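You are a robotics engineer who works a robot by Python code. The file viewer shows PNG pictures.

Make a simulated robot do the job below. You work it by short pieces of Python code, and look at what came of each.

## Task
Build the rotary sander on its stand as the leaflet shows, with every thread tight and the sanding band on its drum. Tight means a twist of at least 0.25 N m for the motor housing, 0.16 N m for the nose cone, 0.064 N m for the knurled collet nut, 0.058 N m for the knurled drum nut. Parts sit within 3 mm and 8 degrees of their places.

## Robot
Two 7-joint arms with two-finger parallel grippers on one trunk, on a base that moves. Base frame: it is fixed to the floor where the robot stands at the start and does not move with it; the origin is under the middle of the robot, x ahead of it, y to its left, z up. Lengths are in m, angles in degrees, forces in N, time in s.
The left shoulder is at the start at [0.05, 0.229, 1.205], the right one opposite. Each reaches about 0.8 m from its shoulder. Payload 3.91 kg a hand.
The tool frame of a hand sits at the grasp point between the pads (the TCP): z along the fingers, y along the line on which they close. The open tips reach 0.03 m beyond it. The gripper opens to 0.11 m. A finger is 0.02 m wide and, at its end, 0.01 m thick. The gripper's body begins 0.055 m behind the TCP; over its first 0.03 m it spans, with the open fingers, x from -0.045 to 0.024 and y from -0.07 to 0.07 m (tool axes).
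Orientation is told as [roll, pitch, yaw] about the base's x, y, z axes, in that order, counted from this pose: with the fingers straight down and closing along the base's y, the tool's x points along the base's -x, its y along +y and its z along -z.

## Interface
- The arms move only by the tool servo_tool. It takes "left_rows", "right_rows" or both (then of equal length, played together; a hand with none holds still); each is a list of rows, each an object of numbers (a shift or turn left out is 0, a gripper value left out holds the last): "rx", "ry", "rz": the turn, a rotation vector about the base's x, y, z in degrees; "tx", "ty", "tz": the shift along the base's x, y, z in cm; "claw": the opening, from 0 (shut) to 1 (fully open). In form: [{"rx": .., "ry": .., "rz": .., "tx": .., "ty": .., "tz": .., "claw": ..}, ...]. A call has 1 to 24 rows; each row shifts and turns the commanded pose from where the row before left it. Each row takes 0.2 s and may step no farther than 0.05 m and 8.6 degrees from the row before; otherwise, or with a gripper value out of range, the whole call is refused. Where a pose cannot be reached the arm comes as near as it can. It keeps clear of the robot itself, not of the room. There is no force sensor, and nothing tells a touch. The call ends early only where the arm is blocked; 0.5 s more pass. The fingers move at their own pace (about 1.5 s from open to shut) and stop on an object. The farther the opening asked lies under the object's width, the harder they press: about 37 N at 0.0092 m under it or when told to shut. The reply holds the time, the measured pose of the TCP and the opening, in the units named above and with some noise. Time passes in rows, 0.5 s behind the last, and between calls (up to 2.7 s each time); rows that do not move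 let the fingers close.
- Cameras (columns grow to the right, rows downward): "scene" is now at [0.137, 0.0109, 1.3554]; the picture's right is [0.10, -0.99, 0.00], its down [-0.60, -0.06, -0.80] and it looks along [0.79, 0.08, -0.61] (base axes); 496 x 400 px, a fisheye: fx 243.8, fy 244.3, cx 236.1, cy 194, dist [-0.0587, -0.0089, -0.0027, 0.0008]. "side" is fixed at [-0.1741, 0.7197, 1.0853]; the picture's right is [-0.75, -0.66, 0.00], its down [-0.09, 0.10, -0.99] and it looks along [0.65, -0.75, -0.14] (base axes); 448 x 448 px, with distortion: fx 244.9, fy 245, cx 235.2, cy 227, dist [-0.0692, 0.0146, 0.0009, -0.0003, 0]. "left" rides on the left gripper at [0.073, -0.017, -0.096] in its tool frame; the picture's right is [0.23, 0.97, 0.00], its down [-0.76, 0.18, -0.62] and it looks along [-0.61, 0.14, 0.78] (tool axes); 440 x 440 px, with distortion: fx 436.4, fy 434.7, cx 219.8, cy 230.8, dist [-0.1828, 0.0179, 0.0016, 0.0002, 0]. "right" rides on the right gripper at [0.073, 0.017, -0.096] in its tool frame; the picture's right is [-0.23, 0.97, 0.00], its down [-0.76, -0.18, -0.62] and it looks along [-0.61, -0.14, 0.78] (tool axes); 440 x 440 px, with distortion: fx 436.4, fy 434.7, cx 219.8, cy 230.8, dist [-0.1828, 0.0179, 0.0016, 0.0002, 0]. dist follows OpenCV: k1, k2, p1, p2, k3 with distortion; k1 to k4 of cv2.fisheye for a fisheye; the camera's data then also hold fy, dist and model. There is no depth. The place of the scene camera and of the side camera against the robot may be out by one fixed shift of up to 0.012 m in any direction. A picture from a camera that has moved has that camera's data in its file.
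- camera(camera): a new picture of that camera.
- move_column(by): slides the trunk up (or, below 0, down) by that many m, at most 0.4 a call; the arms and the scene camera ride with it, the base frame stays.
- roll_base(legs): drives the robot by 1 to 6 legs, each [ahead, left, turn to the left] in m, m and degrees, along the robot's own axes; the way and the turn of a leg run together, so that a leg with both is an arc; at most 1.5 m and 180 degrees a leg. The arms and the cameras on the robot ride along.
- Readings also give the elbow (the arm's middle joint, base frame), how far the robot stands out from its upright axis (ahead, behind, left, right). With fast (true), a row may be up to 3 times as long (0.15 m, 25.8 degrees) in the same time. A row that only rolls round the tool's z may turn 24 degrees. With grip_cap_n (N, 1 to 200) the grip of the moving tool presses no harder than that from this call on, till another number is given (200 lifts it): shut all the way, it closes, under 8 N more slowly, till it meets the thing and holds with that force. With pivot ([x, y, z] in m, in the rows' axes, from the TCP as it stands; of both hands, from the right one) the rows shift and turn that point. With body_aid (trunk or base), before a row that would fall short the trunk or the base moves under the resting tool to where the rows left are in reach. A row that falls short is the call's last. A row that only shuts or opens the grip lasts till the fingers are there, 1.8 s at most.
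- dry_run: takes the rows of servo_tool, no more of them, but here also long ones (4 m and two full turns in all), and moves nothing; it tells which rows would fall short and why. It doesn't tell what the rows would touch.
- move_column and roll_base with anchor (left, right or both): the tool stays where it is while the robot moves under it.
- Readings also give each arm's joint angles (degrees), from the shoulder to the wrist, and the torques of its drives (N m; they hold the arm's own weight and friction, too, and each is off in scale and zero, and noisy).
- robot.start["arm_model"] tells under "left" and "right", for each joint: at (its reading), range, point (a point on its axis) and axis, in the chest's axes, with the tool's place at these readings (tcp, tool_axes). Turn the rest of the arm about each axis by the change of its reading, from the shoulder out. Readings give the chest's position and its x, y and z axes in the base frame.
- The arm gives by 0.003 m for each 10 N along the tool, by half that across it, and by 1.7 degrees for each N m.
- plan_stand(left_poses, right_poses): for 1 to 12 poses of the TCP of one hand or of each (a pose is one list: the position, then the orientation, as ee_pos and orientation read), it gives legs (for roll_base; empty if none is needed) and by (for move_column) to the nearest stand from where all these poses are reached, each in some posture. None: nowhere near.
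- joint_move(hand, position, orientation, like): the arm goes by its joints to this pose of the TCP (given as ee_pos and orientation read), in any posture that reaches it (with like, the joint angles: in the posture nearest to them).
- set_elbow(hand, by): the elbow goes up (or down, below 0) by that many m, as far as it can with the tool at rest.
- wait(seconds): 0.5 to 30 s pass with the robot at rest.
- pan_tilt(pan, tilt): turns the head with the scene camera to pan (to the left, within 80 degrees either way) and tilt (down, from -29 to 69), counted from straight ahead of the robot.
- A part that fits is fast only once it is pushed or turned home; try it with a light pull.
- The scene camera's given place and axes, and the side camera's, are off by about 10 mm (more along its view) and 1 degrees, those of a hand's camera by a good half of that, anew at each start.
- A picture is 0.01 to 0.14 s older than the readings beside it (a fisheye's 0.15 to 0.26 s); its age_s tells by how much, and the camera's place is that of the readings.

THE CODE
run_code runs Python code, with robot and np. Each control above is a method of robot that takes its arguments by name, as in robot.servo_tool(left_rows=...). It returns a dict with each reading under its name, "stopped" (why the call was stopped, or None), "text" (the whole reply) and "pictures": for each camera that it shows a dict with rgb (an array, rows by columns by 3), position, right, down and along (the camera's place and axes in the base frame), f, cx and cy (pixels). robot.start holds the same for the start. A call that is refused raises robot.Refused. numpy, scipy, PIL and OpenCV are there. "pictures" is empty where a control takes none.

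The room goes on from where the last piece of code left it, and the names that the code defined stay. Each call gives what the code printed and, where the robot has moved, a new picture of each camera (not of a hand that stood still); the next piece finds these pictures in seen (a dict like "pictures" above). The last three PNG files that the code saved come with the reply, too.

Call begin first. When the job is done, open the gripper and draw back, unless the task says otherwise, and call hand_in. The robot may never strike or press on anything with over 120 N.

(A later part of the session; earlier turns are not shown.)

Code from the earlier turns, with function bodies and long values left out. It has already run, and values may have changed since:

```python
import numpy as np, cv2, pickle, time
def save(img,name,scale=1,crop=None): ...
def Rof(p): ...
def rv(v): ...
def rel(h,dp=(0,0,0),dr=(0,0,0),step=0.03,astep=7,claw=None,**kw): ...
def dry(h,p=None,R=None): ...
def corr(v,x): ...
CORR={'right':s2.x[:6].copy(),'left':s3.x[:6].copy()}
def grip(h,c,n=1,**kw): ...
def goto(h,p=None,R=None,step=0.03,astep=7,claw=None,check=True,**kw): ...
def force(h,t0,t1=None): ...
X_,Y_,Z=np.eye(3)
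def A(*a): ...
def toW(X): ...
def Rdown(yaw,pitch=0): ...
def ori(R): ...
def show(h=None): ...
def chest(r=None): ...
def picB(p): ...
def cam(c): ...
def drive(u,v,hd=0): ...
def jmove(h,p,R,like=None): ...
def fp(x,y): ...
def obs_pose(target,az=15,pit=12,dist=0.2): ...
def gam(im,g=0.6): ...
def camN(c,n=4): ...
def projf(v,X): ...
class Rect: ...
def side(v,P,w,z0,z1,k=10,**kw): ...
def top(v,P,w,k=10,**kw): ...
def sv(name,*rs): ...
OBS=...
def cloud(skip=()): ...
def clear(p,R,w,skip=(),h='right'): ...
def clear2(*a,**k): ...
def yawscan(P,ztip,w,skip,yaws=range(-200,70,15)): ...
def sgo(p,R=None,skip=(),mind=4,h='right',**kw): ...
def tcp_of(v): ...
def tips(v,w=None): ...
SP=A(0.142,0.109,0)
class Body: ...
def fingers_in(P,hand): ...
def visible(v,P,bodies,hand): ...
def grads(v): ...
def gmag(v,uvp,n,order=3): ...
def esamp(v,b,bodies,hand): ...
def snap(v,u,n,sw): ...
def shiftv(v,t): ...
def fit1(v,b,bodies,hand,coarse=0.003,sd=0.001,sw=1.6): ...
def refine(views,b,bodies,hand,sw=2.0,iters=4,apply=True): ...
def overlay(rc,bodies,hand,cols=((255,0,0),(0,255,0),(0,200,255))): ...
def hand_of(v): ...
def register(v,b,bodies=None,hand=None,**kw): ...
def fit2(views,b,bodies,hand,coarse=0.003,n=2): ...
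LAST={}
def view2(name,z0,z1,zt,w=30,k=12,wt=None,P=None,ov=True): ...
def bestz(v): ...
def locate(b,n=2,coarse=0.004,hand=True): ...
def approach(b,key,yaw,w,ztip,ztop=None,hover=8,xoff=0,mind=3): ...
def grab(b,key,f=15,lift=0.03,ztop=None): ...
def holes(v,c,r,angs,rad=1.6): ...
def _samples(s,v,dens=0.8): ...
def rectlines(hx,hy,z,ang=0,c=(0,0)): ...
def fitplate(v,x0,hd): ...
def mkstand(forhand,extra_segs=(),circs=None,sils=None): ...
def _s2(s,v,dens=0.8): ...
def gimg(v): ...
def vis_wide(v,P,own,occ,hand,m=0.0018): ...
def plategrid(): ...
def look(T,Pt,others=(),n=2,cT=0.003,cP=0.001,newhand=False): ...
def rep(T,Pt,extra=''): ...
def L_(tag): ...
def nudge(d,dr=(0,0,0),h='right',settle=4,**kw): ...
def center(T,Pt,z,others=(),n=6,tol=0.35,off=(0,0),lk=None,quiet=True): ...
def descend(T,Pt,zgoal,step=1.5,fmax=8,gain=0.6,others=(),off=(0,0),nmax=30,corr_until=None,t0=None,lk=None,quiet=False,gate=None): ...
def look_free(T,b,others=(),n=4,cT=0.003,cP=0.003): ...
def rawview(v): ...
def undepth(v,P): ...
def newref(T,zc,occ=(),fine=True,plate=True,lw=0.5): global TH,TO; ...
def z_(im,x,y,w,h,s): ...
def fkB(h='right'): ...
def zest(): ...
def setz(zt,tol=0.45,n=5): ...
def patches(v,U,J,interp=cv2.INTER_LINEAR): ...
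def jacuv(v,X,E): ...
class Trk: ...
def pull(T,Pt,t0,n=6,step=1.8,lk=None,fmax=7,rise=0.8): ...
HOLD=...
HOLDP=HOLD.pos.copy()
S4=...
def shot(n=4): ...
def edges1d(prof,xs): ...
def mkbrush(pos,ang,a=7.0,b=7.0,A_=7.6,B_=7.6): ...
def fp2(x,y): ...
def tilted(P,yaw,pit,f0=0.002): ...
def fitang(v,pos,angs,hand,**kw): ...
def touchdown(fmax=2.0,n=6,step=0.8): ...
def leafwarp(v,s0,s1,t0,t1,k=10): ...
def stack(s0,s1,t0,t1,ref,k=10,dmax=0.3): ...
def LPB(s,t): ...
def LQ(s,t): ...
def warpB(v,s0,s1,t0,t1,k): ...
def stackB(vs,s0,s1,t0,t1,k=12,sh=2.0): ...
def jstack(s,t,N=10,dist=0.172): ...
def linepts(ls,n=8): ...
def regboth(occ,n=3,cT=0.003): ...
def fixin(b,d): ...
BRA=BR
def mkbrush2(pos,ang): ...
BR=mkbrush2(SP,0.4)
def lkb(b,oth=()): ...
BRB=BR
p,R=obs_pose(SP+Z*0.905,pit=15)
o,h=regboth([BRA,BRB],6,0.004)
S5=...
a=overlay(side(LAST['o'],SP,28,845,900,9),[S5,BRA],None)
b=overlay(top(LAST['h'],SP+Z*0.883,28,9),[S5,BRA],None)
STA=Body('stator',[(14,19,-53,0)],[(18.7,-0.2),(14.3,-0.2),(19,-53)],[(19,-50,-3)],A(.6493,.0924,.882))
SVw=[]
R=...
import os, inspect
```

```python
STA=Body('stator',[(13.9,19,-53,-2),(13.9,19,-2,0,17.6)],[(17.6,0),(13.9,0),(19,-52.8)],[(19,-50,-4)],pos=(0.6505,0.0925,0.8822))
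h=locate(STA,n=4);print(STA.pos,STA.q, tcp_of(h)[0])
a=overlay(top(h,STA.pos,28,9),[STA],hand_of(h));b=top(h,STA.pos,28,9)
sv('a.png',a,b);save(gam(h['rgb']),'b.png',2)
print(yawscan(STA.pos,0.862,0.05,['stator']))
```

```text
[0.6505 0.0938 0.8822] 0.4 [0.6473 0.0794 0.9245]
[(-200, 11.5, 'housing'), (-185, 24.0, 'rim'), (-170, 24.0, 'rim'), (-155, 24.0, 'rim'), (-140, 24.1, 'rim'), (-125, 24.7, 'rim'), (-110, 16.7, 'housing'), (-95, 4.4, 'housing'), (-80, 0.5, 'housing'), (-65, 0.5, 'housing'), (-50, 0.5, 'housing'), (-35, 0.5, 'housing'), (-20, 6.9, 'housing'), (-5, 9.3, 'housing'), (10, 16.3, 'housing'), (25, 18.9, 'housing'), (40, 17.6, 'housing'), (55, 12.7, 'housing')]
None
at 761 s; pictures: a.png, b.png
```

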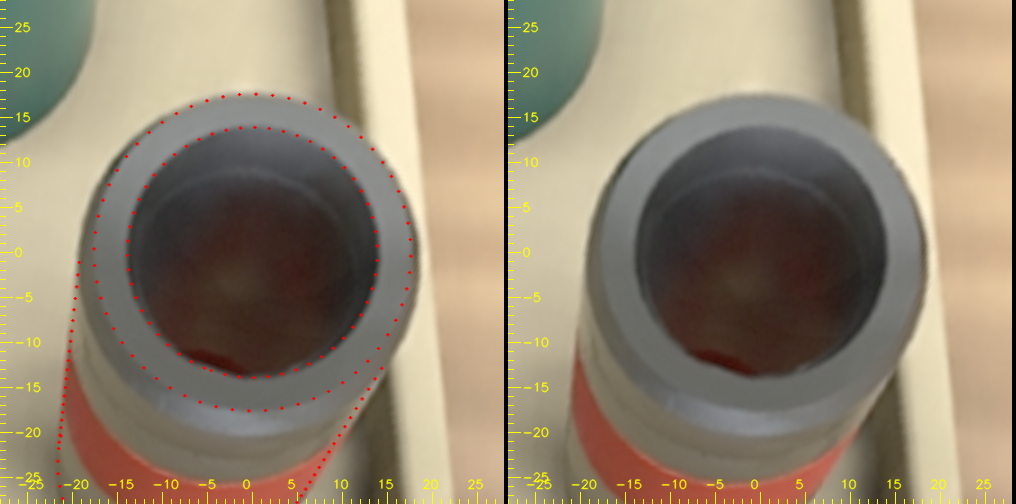

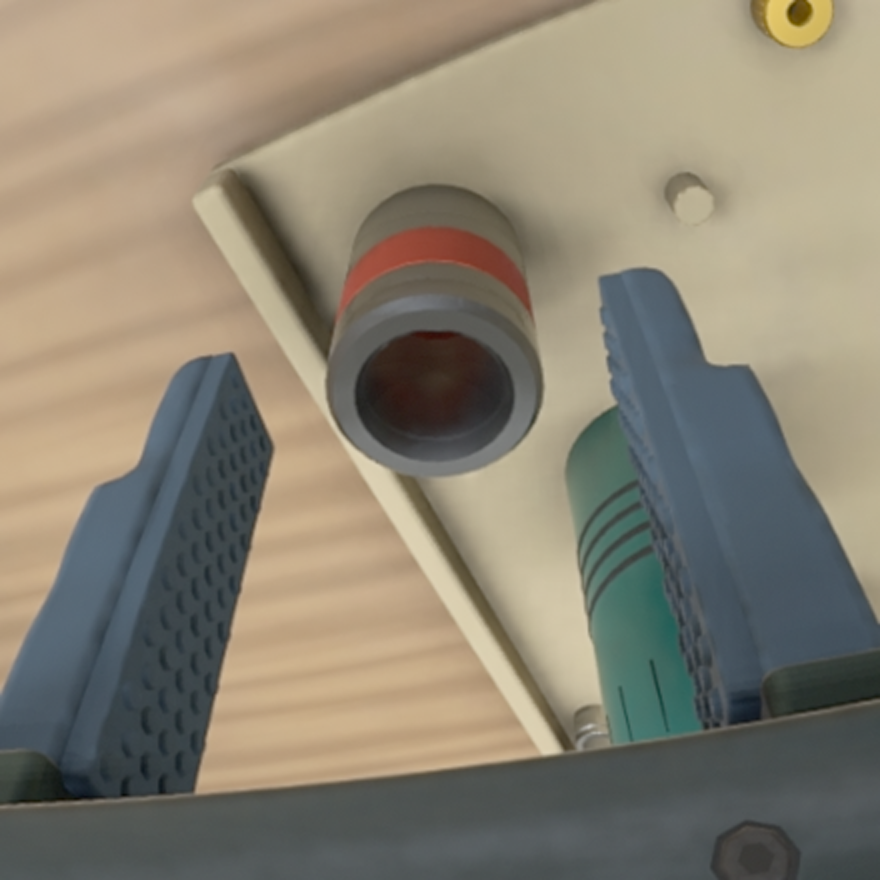

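```python
OBS['stator']=[(STA.pos[0],STA.pos[1],0.0195,0.882)]
h=approach(STA,'stator',5,52,860,hover=8)
show('right')
a=overlay(top(h,STA.pos,34,7),[STA],hand_of(h));sv('a.png',a)
```

```text
hover [  1.4   0.2 -36.5] 0.34
low [-1.1  0.  -2.8] 0.38
low [-0.9  0.5 -0.3] 0.39
low [ 0.2  0.7 -0.4] 0.38
right [649.5  93.8 890.7] [ 0.  -0.1  4.8] w 0.0518 q [  72   74  -91   87  -94   72 -170] el [ 0.7  -0.19  1.17]
at 764 s; pictures: scene, right, side, a.png
```

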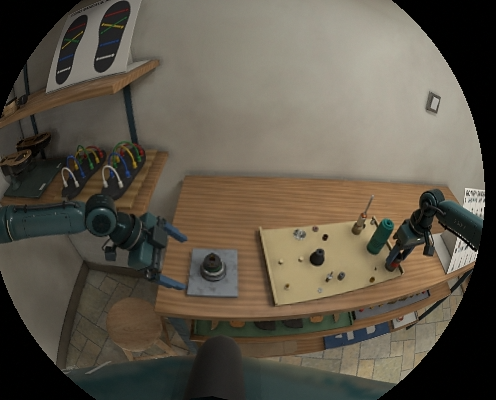

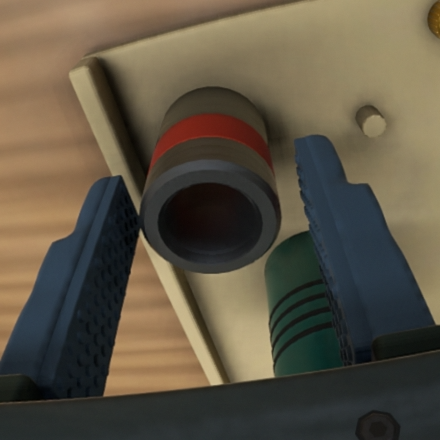

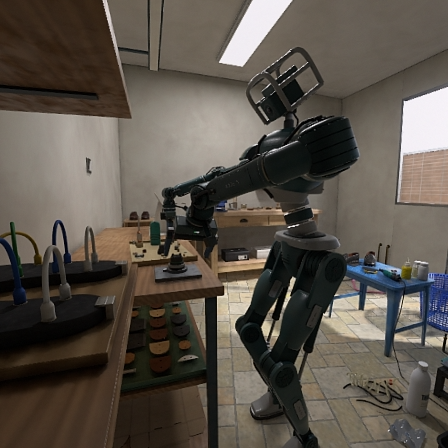

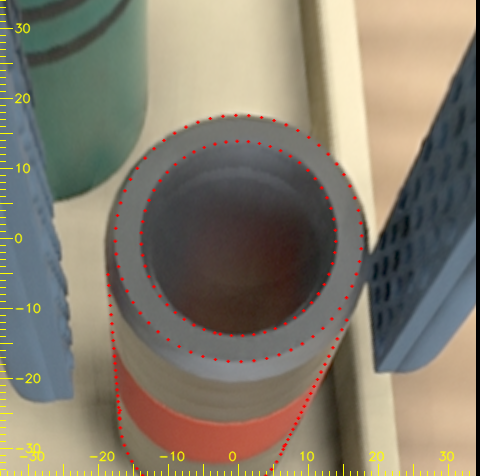

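```python
grab(STA,'stator',f=25,lift=0.04)
show('right')
```

```text
width 0.0385
in tool [-0.05 -0.02  8.3 ] 0.39
width 0.0385
right [650.4  92.  930.1] [ 0.1 -0.1  4.8] w 0.0385 q [  76   76  -88   91  -94   78 -170] el [ 0.71 -0.2   1.19]
at 767 s; pictures: scene, right, side, pk.png
```

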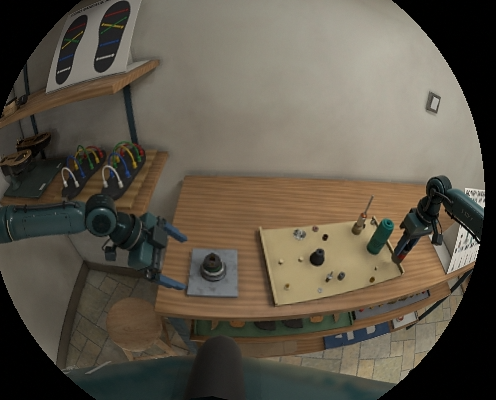

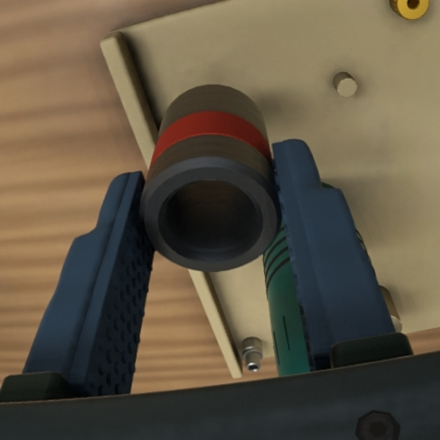

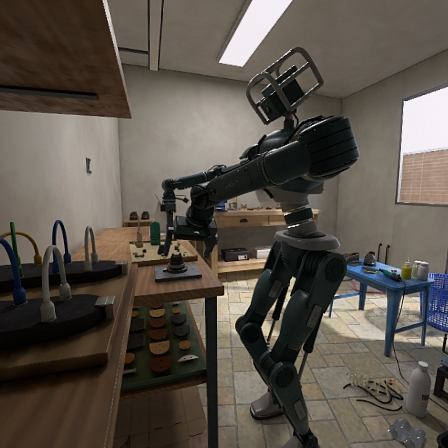

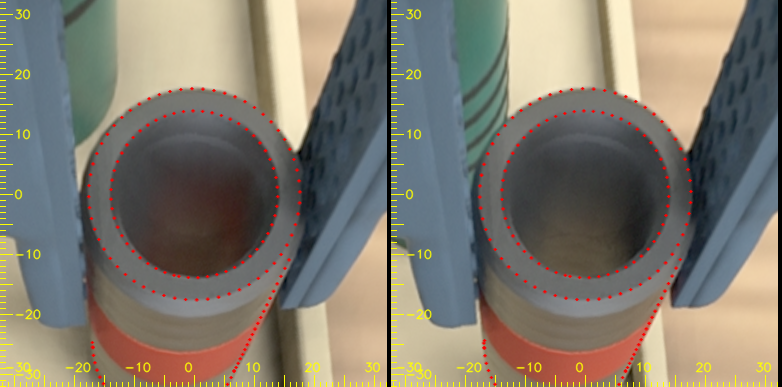

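```python
goto('right',A(0.648,0.088,0.985),Rdown(5),step=0.015)
goto('right',A(0.40,0.095,0.985),Rdown(20),step=0.025)
goto('right',A(SP[0],SP[1],0.975),Rdown(50),step=0.025)
nudge(-Z*0.012)
show('right')
STA.segs=[(13.9,19.3,-53,-2),(13.9,19.3,-2,0,17.6)];STA.sils[0,0]=19.3;STA.circs[2]=(19.3,-52.8)
look(S5,STA,others=[BRA,BRB],n=3,cT=0.004,cP=0.002);rep(S5,STA)
view2('a.png',860,965,STA.pos[2]*1000,w=34,k=8,wt=34)
save(gam(LAST['h']['rgb']),'b.png',2)
```

```text
right [142.1 108.  960.9] [ 0.  -0.1 49.6] w 0.0385 q [  81    7  -90   84  -99   88 -153] el [0.43 0.02 1.16]
d=(+1.58,-2.67) z=951.28 res=0.35 q=[0.21, 0.77] reg=0.87,0.89 sl=(0.1,0.2,-0.9)
at 775 s; pictures: scene, right, side, a.png, b.png
```

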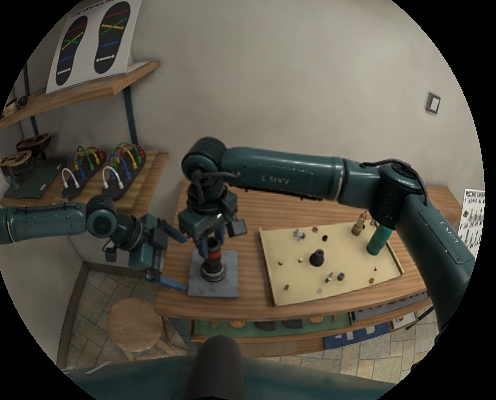

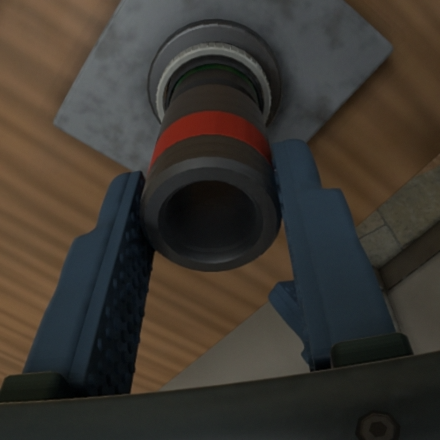

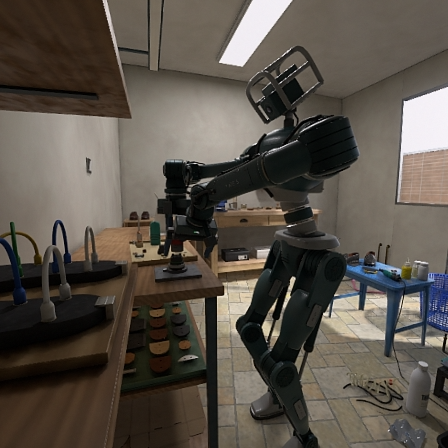

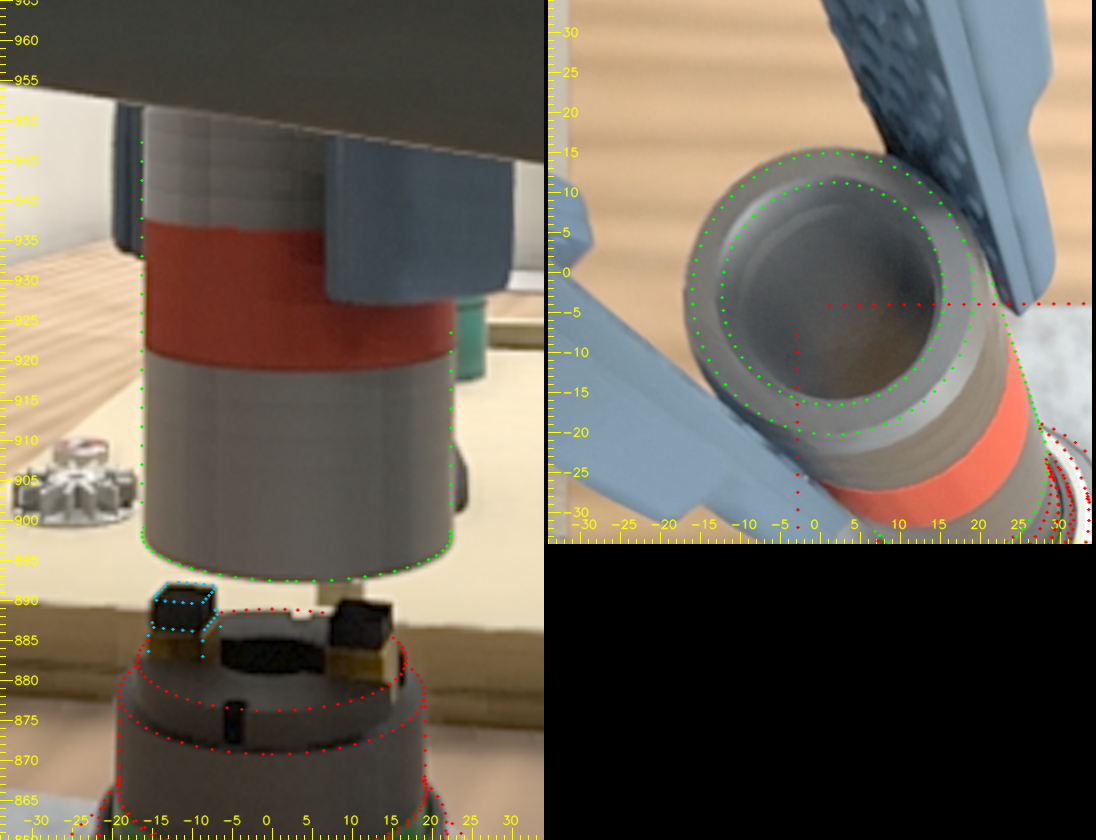

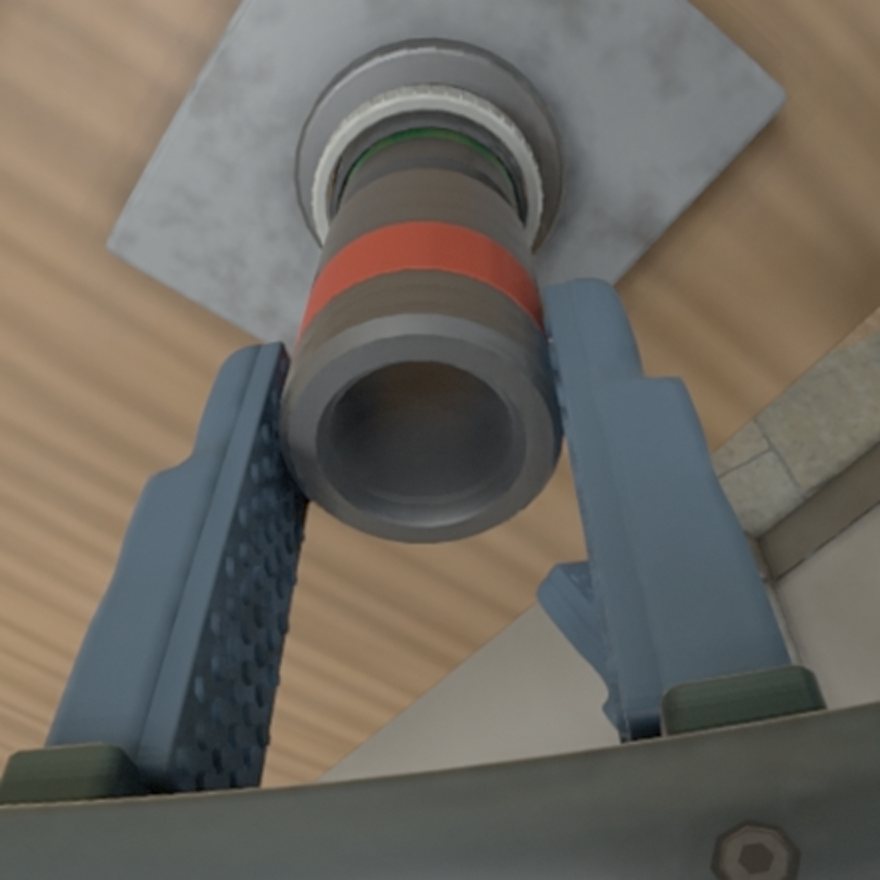

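```python
look(S5,STA,others=[BRA,BRB],n=3,cT=0.002,cP=0.001,newhand=True)
center(S5,STA,946,others=[BRA,BRB],tol=0.4)
descend(S5,STA,931.0,step=1.5,fmax=7,others=[BRA,BRB],gate=(935,946,0.6))
view2('a.png',860,945,STA.pos[2]*1000,w=34,k=9,wt=34)
```

```text
d=(+0.02,+0.60) z=945.60 res=0.52 q=[0.26, 0.37] reg=0.84,0.88 sl=(-0.1,0.4,-0.3) centred in 5
d=(-0.01,-0.76) z=945.94 res=0.52 q=[0.27, 0.37] reg=0.87,0.87 sl=(-0.1,0.4,-0.3) F=[-0. -0. -0.] lag=0.3
d=(+1.02,+0.34) z=945.28 res=0.55 q=[0.26, 0.37] reg=0.84,0.87 sl=(-0.1,0.4,-0.4) F=[-0. -0. -0.] lag=0.0
d=(-0.11,-0.60) z=945.26 res=0.51 q=[0.29, 0.37] reg=0.85,0.87 sl=(-0.1,0.3,-0.2) F=[-0. -0. -0.] lag=0.0
d=(-1.09,+0.35) z=944.79 res=0.46 q=[0.27, 0.39] reg=0.83,0.87 sl=(-0.1,0.4,-0.2) F=[-0. -0. -0.] lag=0.0
d=(-0.15,+0.50) z=945.28 res=0.53 q=[0.29, 0.4] reg=0.85,0.87 sl=(-0.0,0.3,-0.2) F=[-0. -0. -0.] lag=0.5
d=(-0.05,-0.47) z=944.55 res=0.49 q=[0.25, 0.37] reg=0.86,0.86 sl=(-0.1,0.4,-0.4) F=[-0. -0. -0.] lag=1.2
d=(+0.86,+0.58) z=943.02 res=0.51 q=[0.28, 0.36] reg=0.84,0.85 sl=(-0.0,0.3,-0.2) F=[ 1.5 -0.7  0.4] lag=1.1
d=(-0.22,+0.62) z=943.55 res=0.52 q=[0.27, 0.37] reg=0.85,0.86 sl=(-0.1,0.3,-0.3) F=[-0.3 -0.   0.1] lag=1.5
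d=(+0.00,-1.26) z=943.24 res=0.51 q=[0.27, 0.43] reg=0.88,0.85 sl=(-0.1,0.3,-0.2) F=[ 0.6 -0.5 -0.5] lag=1.0
d=(-0.02,-0.11) z=943.80 res=0.48 q=[0.25, 0.36] reg=0.85,0.86 sl=(-0.1,0.4,-0.3) F=[ 0.5 -0.1  0.3] lag=1.5
d=(+0.02,-0.05) z=941.54 res=0.46 q=[0.25, 0.38] reg=0.86,0.84 sl=(-0.1,0.4,-0.3) F=[ 1.  -0.5  0.2] lag=0.6
d=(-0.08,+0.01) z=939.95 res=0.53 q=[0.26, 0.39] reg=0.88,0.84 sl=(-0.1,0.4,-0.3) F=[ 1.1 -0.5  0.4] lag=0.4
d=(-0.15,+0.01) z=938.41 res=0.53 q=[0.26, 0.42] reg=0.85,0.9 sl=(-0.1,0.3,-0.3) F=[ 0.7 -0.1  0.2] lag=0.3
d=(-0.09,-0.89) z=936.80 res=0.57 q=[0.27, 0.44] reg=0.86,0.91 sl=(-0.1,0.3,-0.3) F=[-0.5  0.5  0.1] lag=0.2
d=(-0.09,-0.86) z=936.85 res=0.56 q=[0.27, 0.44] reg=0.87,0.9 sl=(-0.1,0.3,-0.3) F=[ 1.5 -0.3  0.3] lag=0.2
d=(-0.18,+0.70) z=937.48 res=0.53 q=[0.26, 0.44] reg=0.86,0.9 sl=(-0.0,0.3,-0.2) F=[0.2 0.4 0.1] lag=0.8
d=(-0.07,+0.81) z=936.86 res=0.57 q=[0.27, 0.42] reg=0.87,0.9 sl=(-0.1,0.4,-0.4) F=[0.5 0.7 0.1] lag=0.1
d=(-0.03,+0.83) z=936.89 res=0.56 q=[0.27, 0.43] reg=0.87,0.9 sl=(-0.1,0.3,-0.3) F=[ 0.4 -0.2  0.3] lag=0.1
d=(-0.05,-0.11) z=937.39 res=0.55 q=[0.26, 0.45] reg=0.87,0.9 sl=(-0.1,0.4,-0.4) F=[ 0.8 -0.3  0.2] lag=0.6
d=(+0.05,-0.80) z=936.12 res=0.54 q=[0.25, 0.46] reg=0.85,0.9 sl=(-0.1,0.4,-0.5) F=[-0.5  0.7  1.1] lag=0.8
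d=(-0.20,-0.07) z=936.10 res=0.54 q=[0.27, 0.43] reg=0.86,0.88 sl=(-0.0,0.3,-0.2) F=[ 0.6 -0.6  1. ] lag=0.7
d=(+0.27,-0.06) z=935.96 res=0.58 q=[0.26, 0.43] reg=0.87,0.86 sl=(-0.1,0.3,-0.4) F=[-1.7  0.4  3.1] lag=2.0
d=(+0.18,+0.09) z=935.78 res=0.56 q=[0.25, 0.43] reg=0.86,0.85 sl=(-0.1,0.3,-0.4) F=[0.1 0.  5.4] lag=3.1
d=(+0.48,-0.24) z=933.65 res=0.02 q=[0.36, 0.28] reg=0.84,0.87 sl=(-0.0,-0.0,0.9) F=[-1.4  2.   1.5] lag=2.2
d=(+0.42,-0.22) z=933.59 res=0.05 q=[0.35, 0.28] reg=0.84,0.85 sl=(0.0,-0.0,0.9) F=[ 1.4 -0.2  5.8] lag=3.4
d=(+0.46,-0.32) z=934.26 res=0.23 q=[0.36, 0.37] reg=0.84,0.84 sl=(0.1,-0.1,1.5) F=[ 1.3 -0.2  6.8] lag=5.2
contact
at 811 s; pictures: scene, right, side, a.png
```

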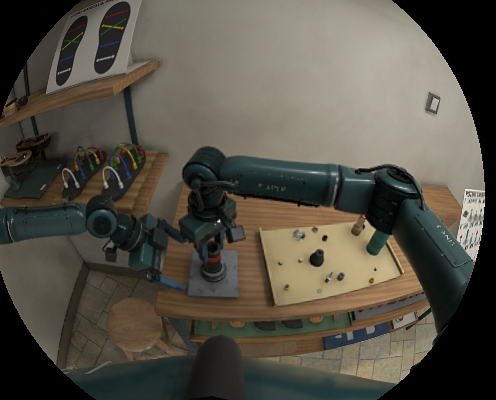

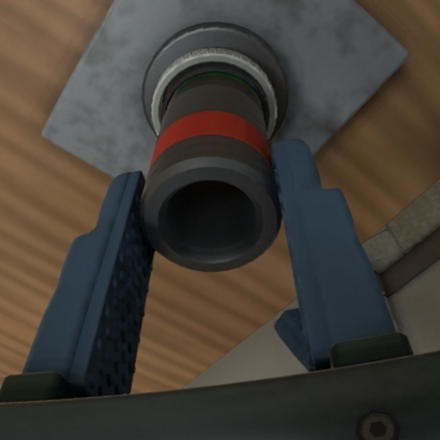

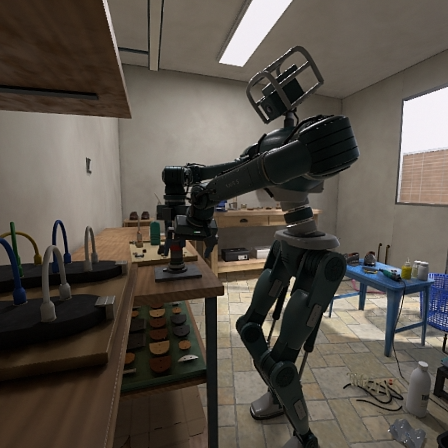

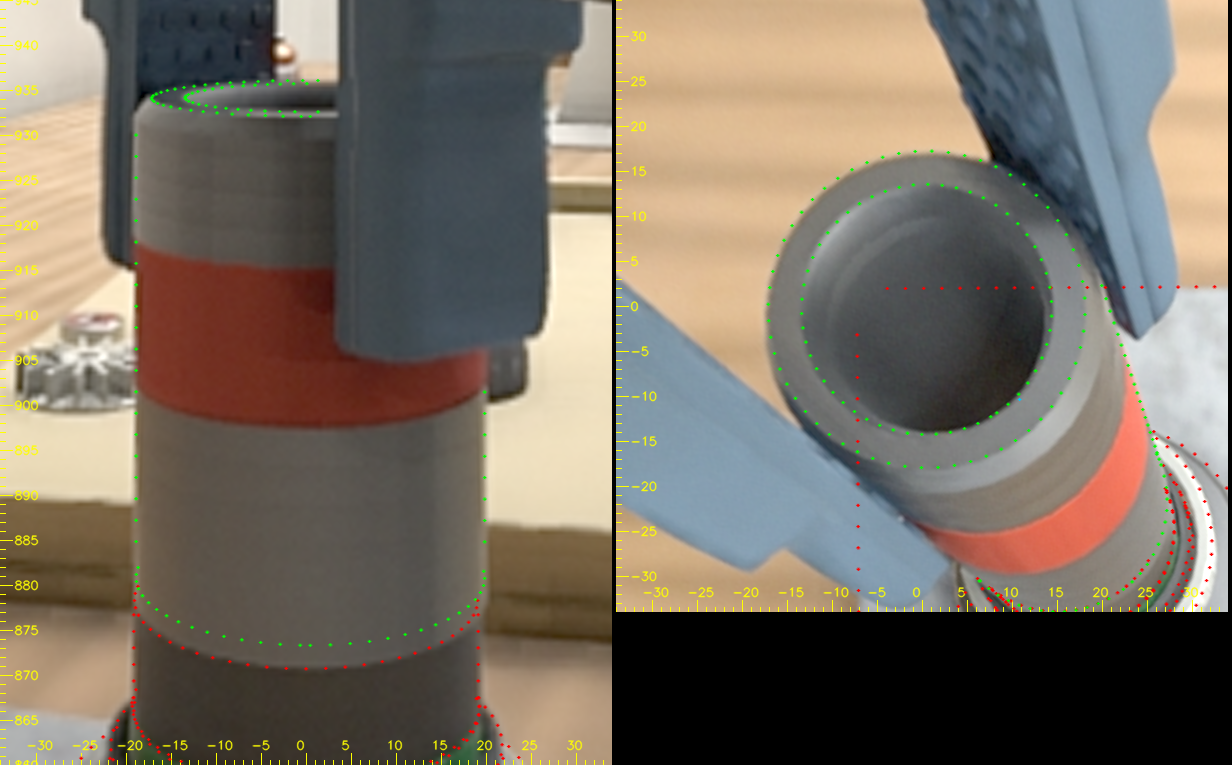

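```python
nudge(Z*0.003);print(force('right',LAST['t0'])[:3])
grip('right',56/110)
rel('right',Z*0.03,step=0.008)
STA.segs=[(13.9,19.3,-55,-2),(13.9,19.3,-2,0,17.6)];STA.circs[2]=(19.3,-55)
STA.inhand=None
look_free(S5,STA)
refine([LAST['h'],LAST['o']],STA,[S5,STA],LAST['hd'])
view2('a.png',860,945,STA.pos[2]*1000,w=34,k=9,wt=34)
show('right')
```

```text
[-0.2376 -0.6994 -3.9087]
d=(+0.53,-0.43) z=934.09 res=0.12 q=[0.4, 0.52] reg=0.83,0.89 sl=(0.0,0.0,0.0) 
stator circs [[17.74, -0.02], [14.0, 0.15], [19.55, -54.92]] sils [[19.47, -50.0, -4.0]] q [np.float64(0.46), np.float64(0.52), np.float64(0.67), np.float64(0.58)]
right [140.5 109.7 971.8] [ 0.  -0.1 49.6] w 0.0562 q [  82    7  -89   83  -98   89 -153] el [0.42 0.02 1.17]
at 814 s; pictures: scene, right, side, a.png
```

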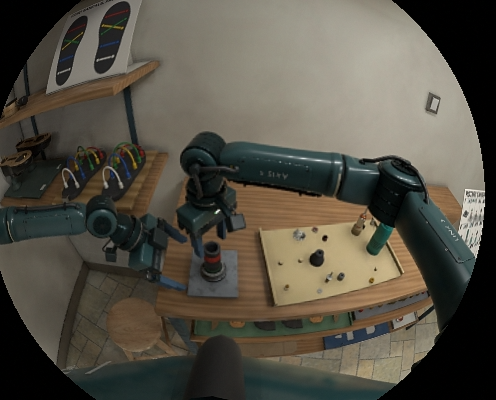

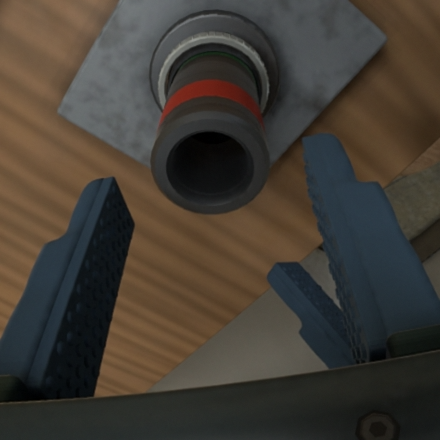

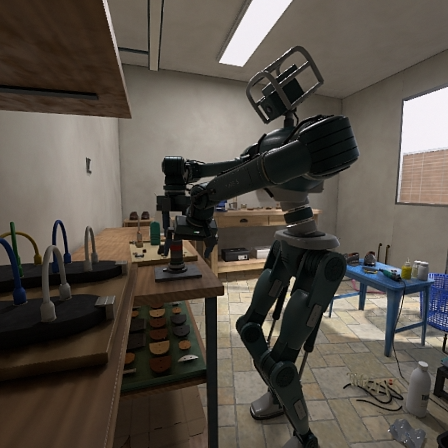

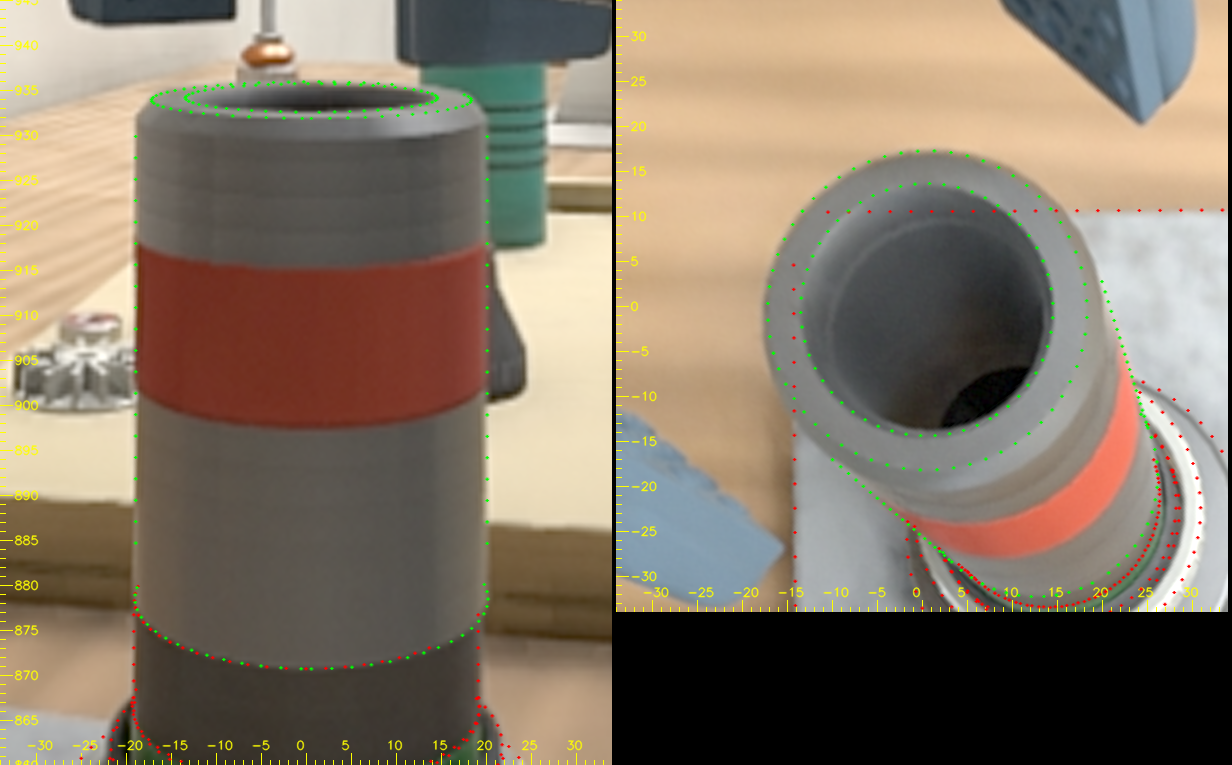

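```python
import copy
def stack(prev,segs=(),subs=(),keepsubs=None,circs=None,sils=None,lines=True):
    T=Body('stand',list(prev.segs)+list(segs),prev.circs.copy() if circs is None else circs,prev.sils.copy() if sils is None else sils,pos=SP)
    T.subs=[prev.subs[i] for i in (range(len(prev.subs)) if keepsubs is None else keepsubs)]
    for b in subs:
        c=(b.pos-SP)*1000;bb=copy.deepcopy(b);T.subs.append((c,bb))
        T.segs+= [(g[0],g[1]-0.4,g[2]+c[2],g[3]+c[2])+((g[4]-0.4,) if len(g)>4 else ()) for g in b.segs]
    T.lines=prev.lines if lines else [];T.lw=0.1
    return T
print([(c,b.name,b.circs.tolist(),b.sils.tolist()) for c,b in S5.subs])
STA.circs=np.array([(17.74,0),(14,0.1),(19.5,-54.9),(19.5,-15.2),(19.5,-32.2)]);
S6=stack(S5,subs=[STA],keepsubs=[0])
p,R=obs_pose(SP+Z*0.95,pit=15,dist=0.25);print(p,dry('left',p,R))
goto('left',p,R,step=0.015)
rel('right',Z*0.07,step=0.02);nudge((0,0,0))
o=camN('left',4);h=camN('right',4)
h=shiftv(h,(h['tcp'][0]-tcp_of(h)[0])/2+LAST['hb'])
h=register(h,S6,[S6],hand_of(h),coarse=0.004);o=register(o,S6,[S6],hand_of(h),coarse=0.005);print(h['reg'],o['reg'])
LAST.update(o=o,h=h,hd=hand_of(h),bodies=[S6],oraw=o['position']+o['reg'][0]/1000,opos=o['position'].copy())
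view2('a.png',830,1010,934,w=40,k=5,wt=40);save(gam(h['rgb']),'b.png',1.5)
```

```text
[(array([ -0.5,   0.6, 857.7]), 'rg', [[26.0, 0.0], [22.15, 0.0], [25.8, -9.15]], [[26.2, -8.0, -1.0]]), (array([ -0.0573,   0.0384, 883.441 ]), 'b', [[18.9720903551033, -4.298842886210017], [19.187117855837627, -15.898323621036136], [16.727986442289623, -0.29995994943391563]], [[19.04097098158896, -15.0, -5.0]])]
[0.0159 0.0696 0.9811] every row is in reach
(array([-1.25, -0.11, -0.74]), 0.3, 0.4) (array([-0.98,  0.85,  0.76]), 0.28, 0.47)
at 818 s; pictures: scene, right, left, side, a.png, b.png
```

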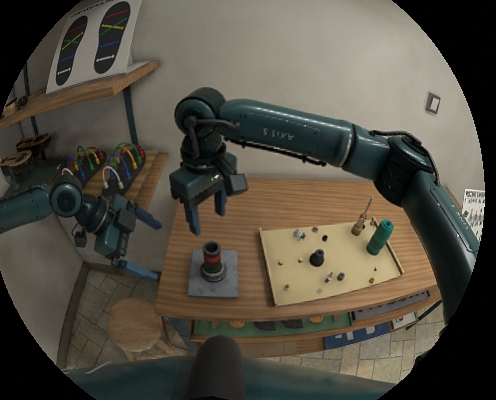

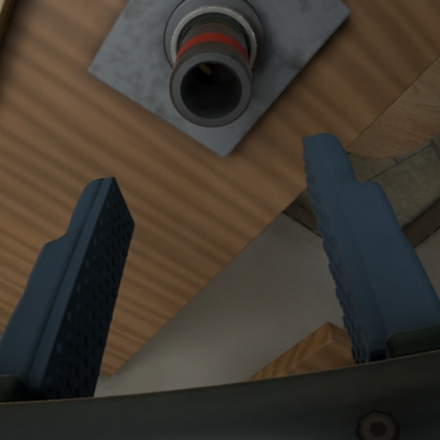

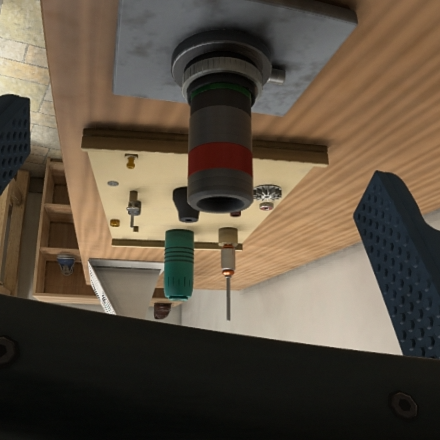

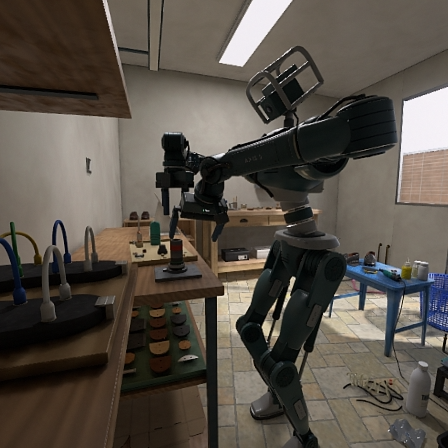

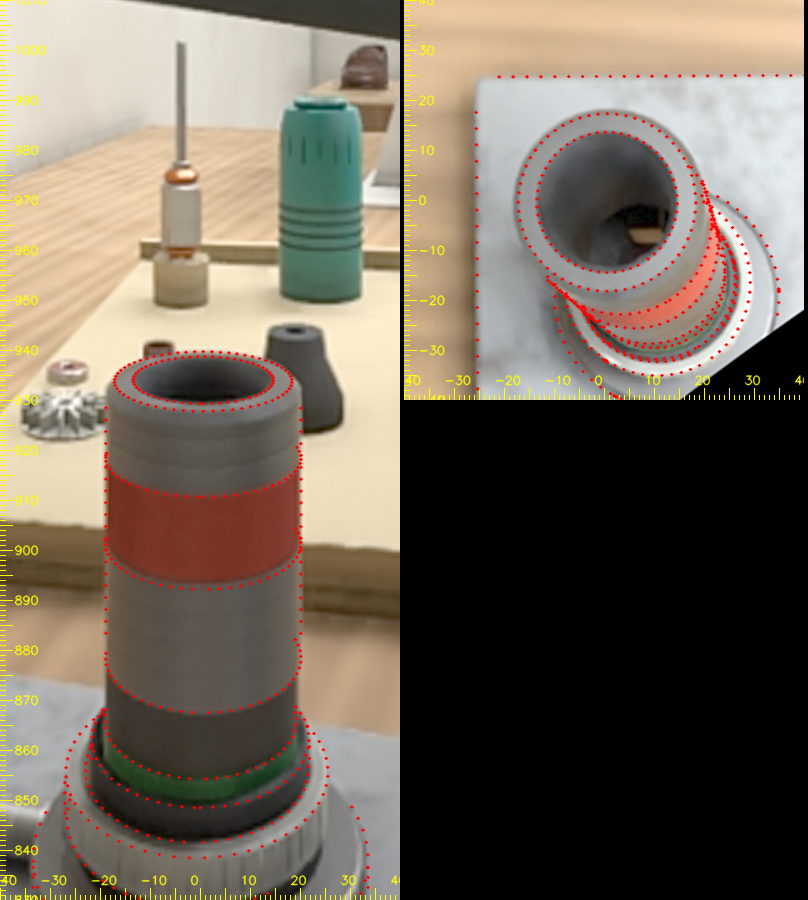

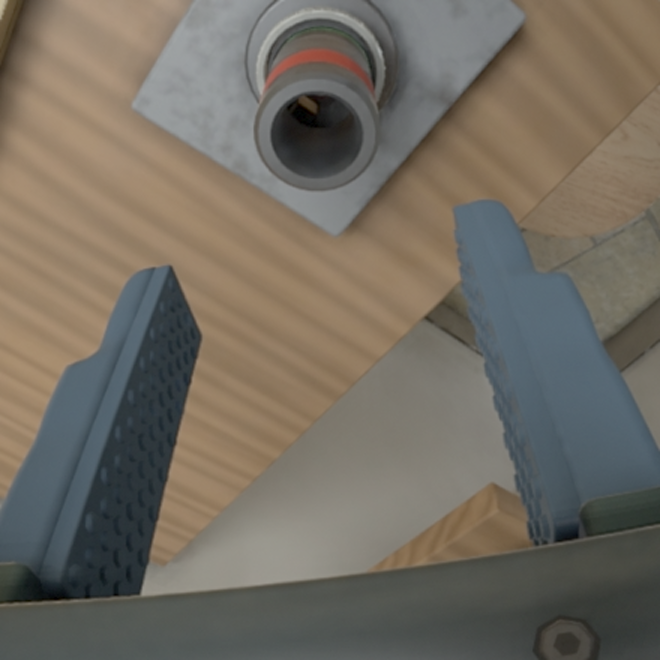

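```python
bb=S6.subs[1][1];bb.pos=STA.pos.copy();refine([LAST['h'],LAST['o']],bb,[S6],LAST['hd'])
newref(S6,900,fine=True)
CAMT=A(0.073,0.017,-0.096)
def camover(P,yaw,tilt):
    R0_=Rdown(yaw);best=None
    for s in(1,-1):
        R=rv(R0_[:,1]*tilt*s)@R0_;al=R@A(-0.61,-0.14,0.78)
        if best is None or al[2]<best[0]: best=(al[2],R)
    R=best[1];return np.asarray(P)-R@CAMT,R
p,R=camover(SP+Z*1.10,30,25);print(p,ori(R),tips(p,R,0.056) if False else '',dry('right',p,R))
```

```text
stator circs [[17.73, -0.03], [13.99, 0.11], [19.57, -55.11], [19.35, -15.06], [19.51, -31.14]] sils [[19.51, -50.0, -4.0]] q [np.float64(0.69), np.float64(0.79), np.float64(0.68), np.float64(0.58), np.float64(0.7), np.float64(0.62)]
fine (array([-0.05,  0.07, -0.21]), 0.25, 0.41) (array([ 0.02,  0.01, -0.01]), 0.24, 0.53)
923 820 [ 0.0022 -0.0014 -0.0005]
[0.1439 0.1397 0.9821] [ 0. 25. 30.]  every row is in reach
at 818 s; pictures: scene, side
```

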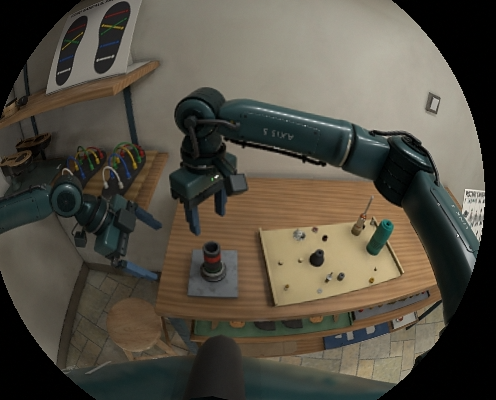

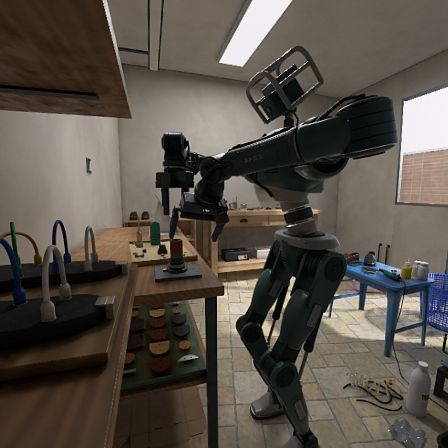

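```python
p,R=camover(SP+Z*1.11,30,25)
goto('right',p,R,step=0.015,astep=5);nudge((0,0,0))
h=camN('right',8);h=register(h,S6,[S6],hand_of(h),coarse=0.005);print(h['reg'],h['position'])
a=top(h,SP+Z*0.885,20,20,g=0.4,auto=False);sv('a.png',a)
```

```text
Traceback (most recent call last):
  File "code125", line 3, in <module>
    h=camN('right',8);h=register(h,S6,[S6],hand_of(h),coarse=0.005);print(h['reg'],h['position'])
                                           ~~~~~~~^^^
  File "code50", line 3, in tcp_of
    h=v['name'];R=Rof(v)@CAMT[h]['R'].T;return v['position']-R@CAMT[h]['p'],R
                         ~~~~^^^
IndexError: only integers, slices (`:`), ellipsis (`...`), numpy.newaxis (`None`) and integer or boolean arrays are valid indices
at 821 s; pictures: scene, right, side
```

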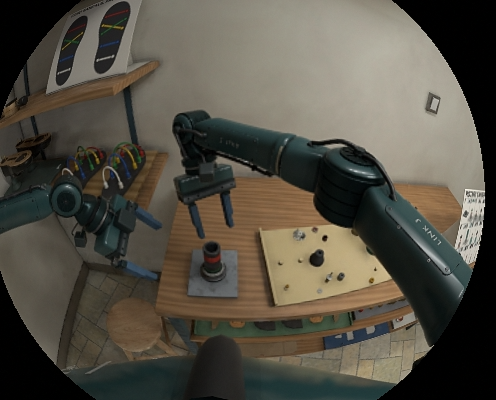

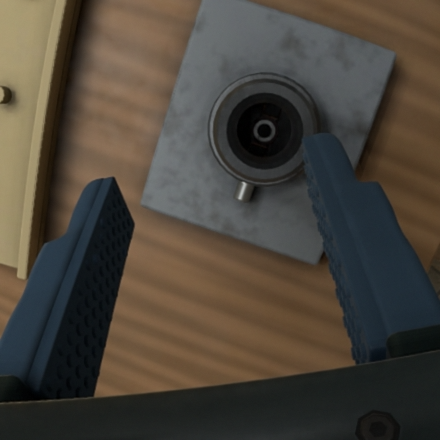

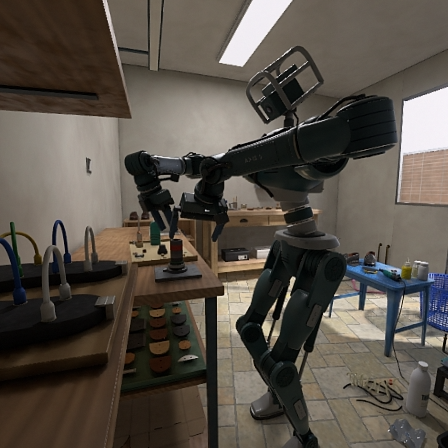

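```python
import subprocess,linecache,dis
print(subprocess.run('grep -n "CAMT\|CORR" *.py printed.txt | head -20',shell=True,capture_output=True,text=True).stdout)
print(CORR)
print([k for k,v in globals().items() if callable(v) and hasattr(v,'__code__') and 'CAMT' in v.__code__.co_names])
hh=LAST['h'];p_,R_,w_=LAST['hd'];pos0=hh['position']+hh['reg'][0]/1000
print(R_.T@(pos0-p_),R_.T@Rof(hh))
for c in('left','right'):
    v=cam(c);p,R=v['tcp'];print(c,R.T@(v['position']-p),R.T@Rof(v),R.T@(v['raw'][0]-p))
dis.dis(corr)
```

```text
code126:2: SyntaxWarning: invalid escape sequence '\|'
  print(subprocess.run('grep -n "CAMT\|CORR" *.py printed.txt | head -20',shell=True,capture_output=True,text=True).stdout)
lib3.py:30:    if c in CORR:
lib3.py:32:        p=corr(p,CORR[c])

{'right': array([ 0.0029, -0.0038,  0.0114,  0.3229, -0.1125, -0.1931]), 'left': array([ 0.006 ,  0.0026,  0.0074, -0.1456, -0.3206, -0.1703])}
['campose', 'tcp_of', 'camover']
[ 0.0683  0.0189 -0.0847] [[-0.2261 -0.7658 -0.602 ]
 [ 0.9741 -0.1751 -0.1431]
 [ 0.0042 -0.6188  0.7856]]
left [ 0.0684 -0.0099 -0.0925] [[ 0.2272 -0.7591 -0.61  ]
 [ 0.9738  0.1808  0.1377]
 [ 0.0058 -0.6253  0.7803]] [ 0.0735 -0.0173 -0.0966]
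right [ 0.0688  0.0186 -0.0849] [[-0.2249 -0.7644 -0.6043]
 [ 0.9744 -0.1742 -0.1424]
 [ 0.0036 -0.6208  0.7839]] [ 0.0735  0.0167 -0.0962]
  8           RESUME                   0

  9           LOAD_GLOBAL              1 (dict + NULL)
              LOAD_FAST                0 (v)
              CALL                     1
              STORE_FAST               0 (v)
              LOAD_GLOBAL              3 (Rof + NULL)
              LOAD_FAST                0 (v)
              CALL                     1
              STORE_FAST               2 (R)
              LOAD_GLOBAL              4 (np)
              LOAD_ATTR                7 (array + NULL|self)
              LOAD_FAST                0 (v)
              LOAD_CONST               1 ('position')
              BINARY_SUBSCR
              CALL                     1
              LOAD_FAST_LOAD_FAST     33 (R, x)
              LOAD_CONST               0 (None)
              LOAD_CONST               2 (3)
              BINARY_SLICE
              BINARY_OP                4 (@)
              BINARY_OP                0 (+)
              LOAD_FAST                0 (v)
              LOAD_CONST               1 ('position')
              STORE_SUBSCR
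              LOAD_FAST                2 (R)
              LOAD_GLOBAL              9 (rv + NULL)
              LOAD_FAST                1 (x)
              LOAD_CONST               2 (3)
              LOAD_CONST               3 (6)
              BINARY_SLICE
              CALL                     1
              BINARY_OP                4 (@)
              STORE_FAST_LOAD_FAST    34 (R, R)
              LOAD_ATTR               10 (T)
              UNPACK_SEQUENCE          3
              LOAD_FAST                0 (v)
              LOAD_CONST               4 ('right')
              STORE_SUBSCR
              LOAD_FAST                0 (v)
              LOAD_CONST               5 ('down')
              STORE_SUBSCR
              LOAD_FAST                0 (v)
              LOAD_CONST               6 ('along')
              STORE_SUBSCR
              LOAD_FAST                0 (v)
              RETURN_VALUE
at 821 s; pictures: none, as the robot has not moved
```

```python
CAMT={'right':dict(p=R_.T@(pos0-p_),R=R_.T@Rof(hh))}
v=corr(dict(position=A(0.073,-0.017,-0.096),right=A(0.23,0.97,0),down=A(-0.76,0.18,-0.62),along=A(-0.61,0.14,0.78)),CORR['left'])
CAMT['left']=dict(p=np.array(v['position']),R=Rof(v));print(CAMT)
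pickle.dump((CAMT,CORR),open('camt.pkl','wb'))
def camover(P,yaw,tilt):
    R0_=Rdown(yaw);best=None
    for s in(1,-1):
        R=rv(R0_[:,1]*tilt*s)@R0_;al=R@CAMT['right']['R'][:,2]
        if best is None or al[2]<best[0]: best=(al[2],R)
    R=best[1];return np.asarray(P)-R@CAMT['right']['p'],R
print(obs_pose(SP+Z*0.95,pit=15,dist=0.25)[0])
h=camN('right',8);h=register(h,S6,[S6],hand_of(h),coarse=0.005);print(h['reg'],h['position'])
a=top(h,SP+Z*0.885,20,20,g=0.4,auto=False);a.im=gam(np.clip(a.raw*3,0,255),0.6);sv('a.png',a)
```

```text
{'right': {'p': array([ 0.0683,  0.0189, -0.0847]), 'R': array([[-0.2261, -0.7658, -0.602 ],
       [ 0.9741, -0.1751, -0.1431],
       [ 0.0042, -0.6188,  0.7856]])}, 'left': {'p': array([ 0.0679, -0.0096, -0.0919]), 'R': array([[ 0.2281, -0.7583, -0.6107],
       [ 0.9736,  0.1828,  0.1367],
       [ 0.0079, -0.6258,  0.78  ]])}}
[0.0159 0.0696 0.981 ]
(array([-0.77,  1.34,  0.33]), 0.24, 0.35) [0.1446 0.1067 1.0973]
at 821 s; pictures: a.png
```

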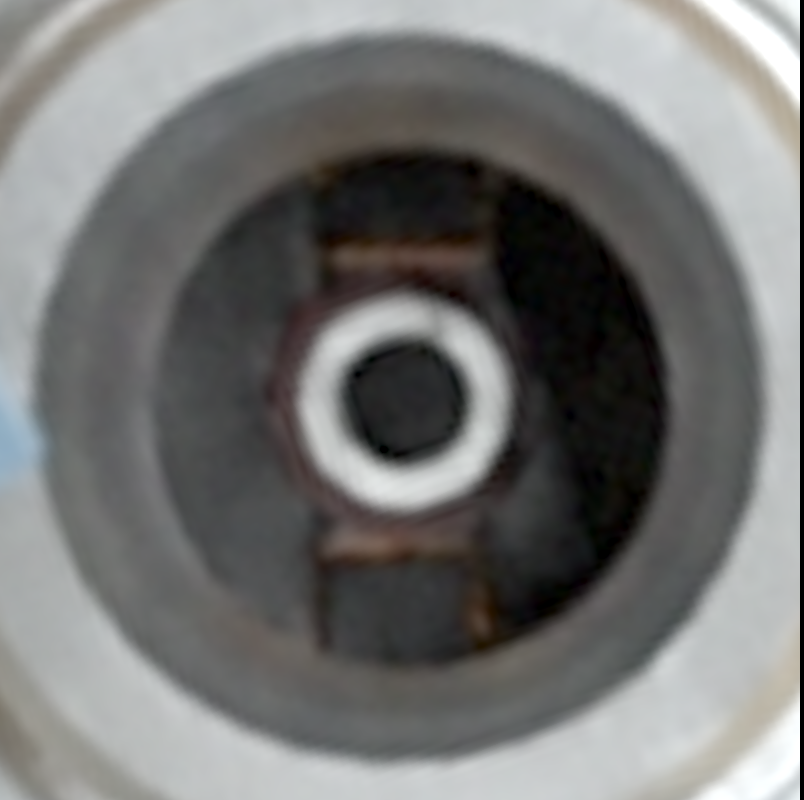

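```python
rel('right',Z*0.04,step=0.02)
goto('right',A(0.3,0.14,1.04),Rdown(15),step=0.03)
RP=A(0.5735,0.2395,0)
def viewpose(P,yaw,dist):
    R=Rdown(yaw);Rc=R@CAMT['right']['R'];d=Rc@A(0,-0.08,1);d/=np.linalg.norm(d)
    return np.asarray(P)-d*dist-R@CAMT['right']['p'],R
RV=[]
for yaw in(5,-80):
    p,R=viewpose(RP+Z*0.91,yaw,0.24);print(p,dry('right',p,R));assert p[2]>1.02
    goto('right',p,R,step=0.03);nudge((0,0,0));RV.append(camN('right',4))
sv('a.png',*[side(v,RP,25,825,985,6) for v in RV])
```

```text
[0.5669 0.1776 1.025 ] every row is in reach
[0.5113 0.2407 1.025 ] every row is in reach
at 831 s; pictures: scene, right, side, a.png
```

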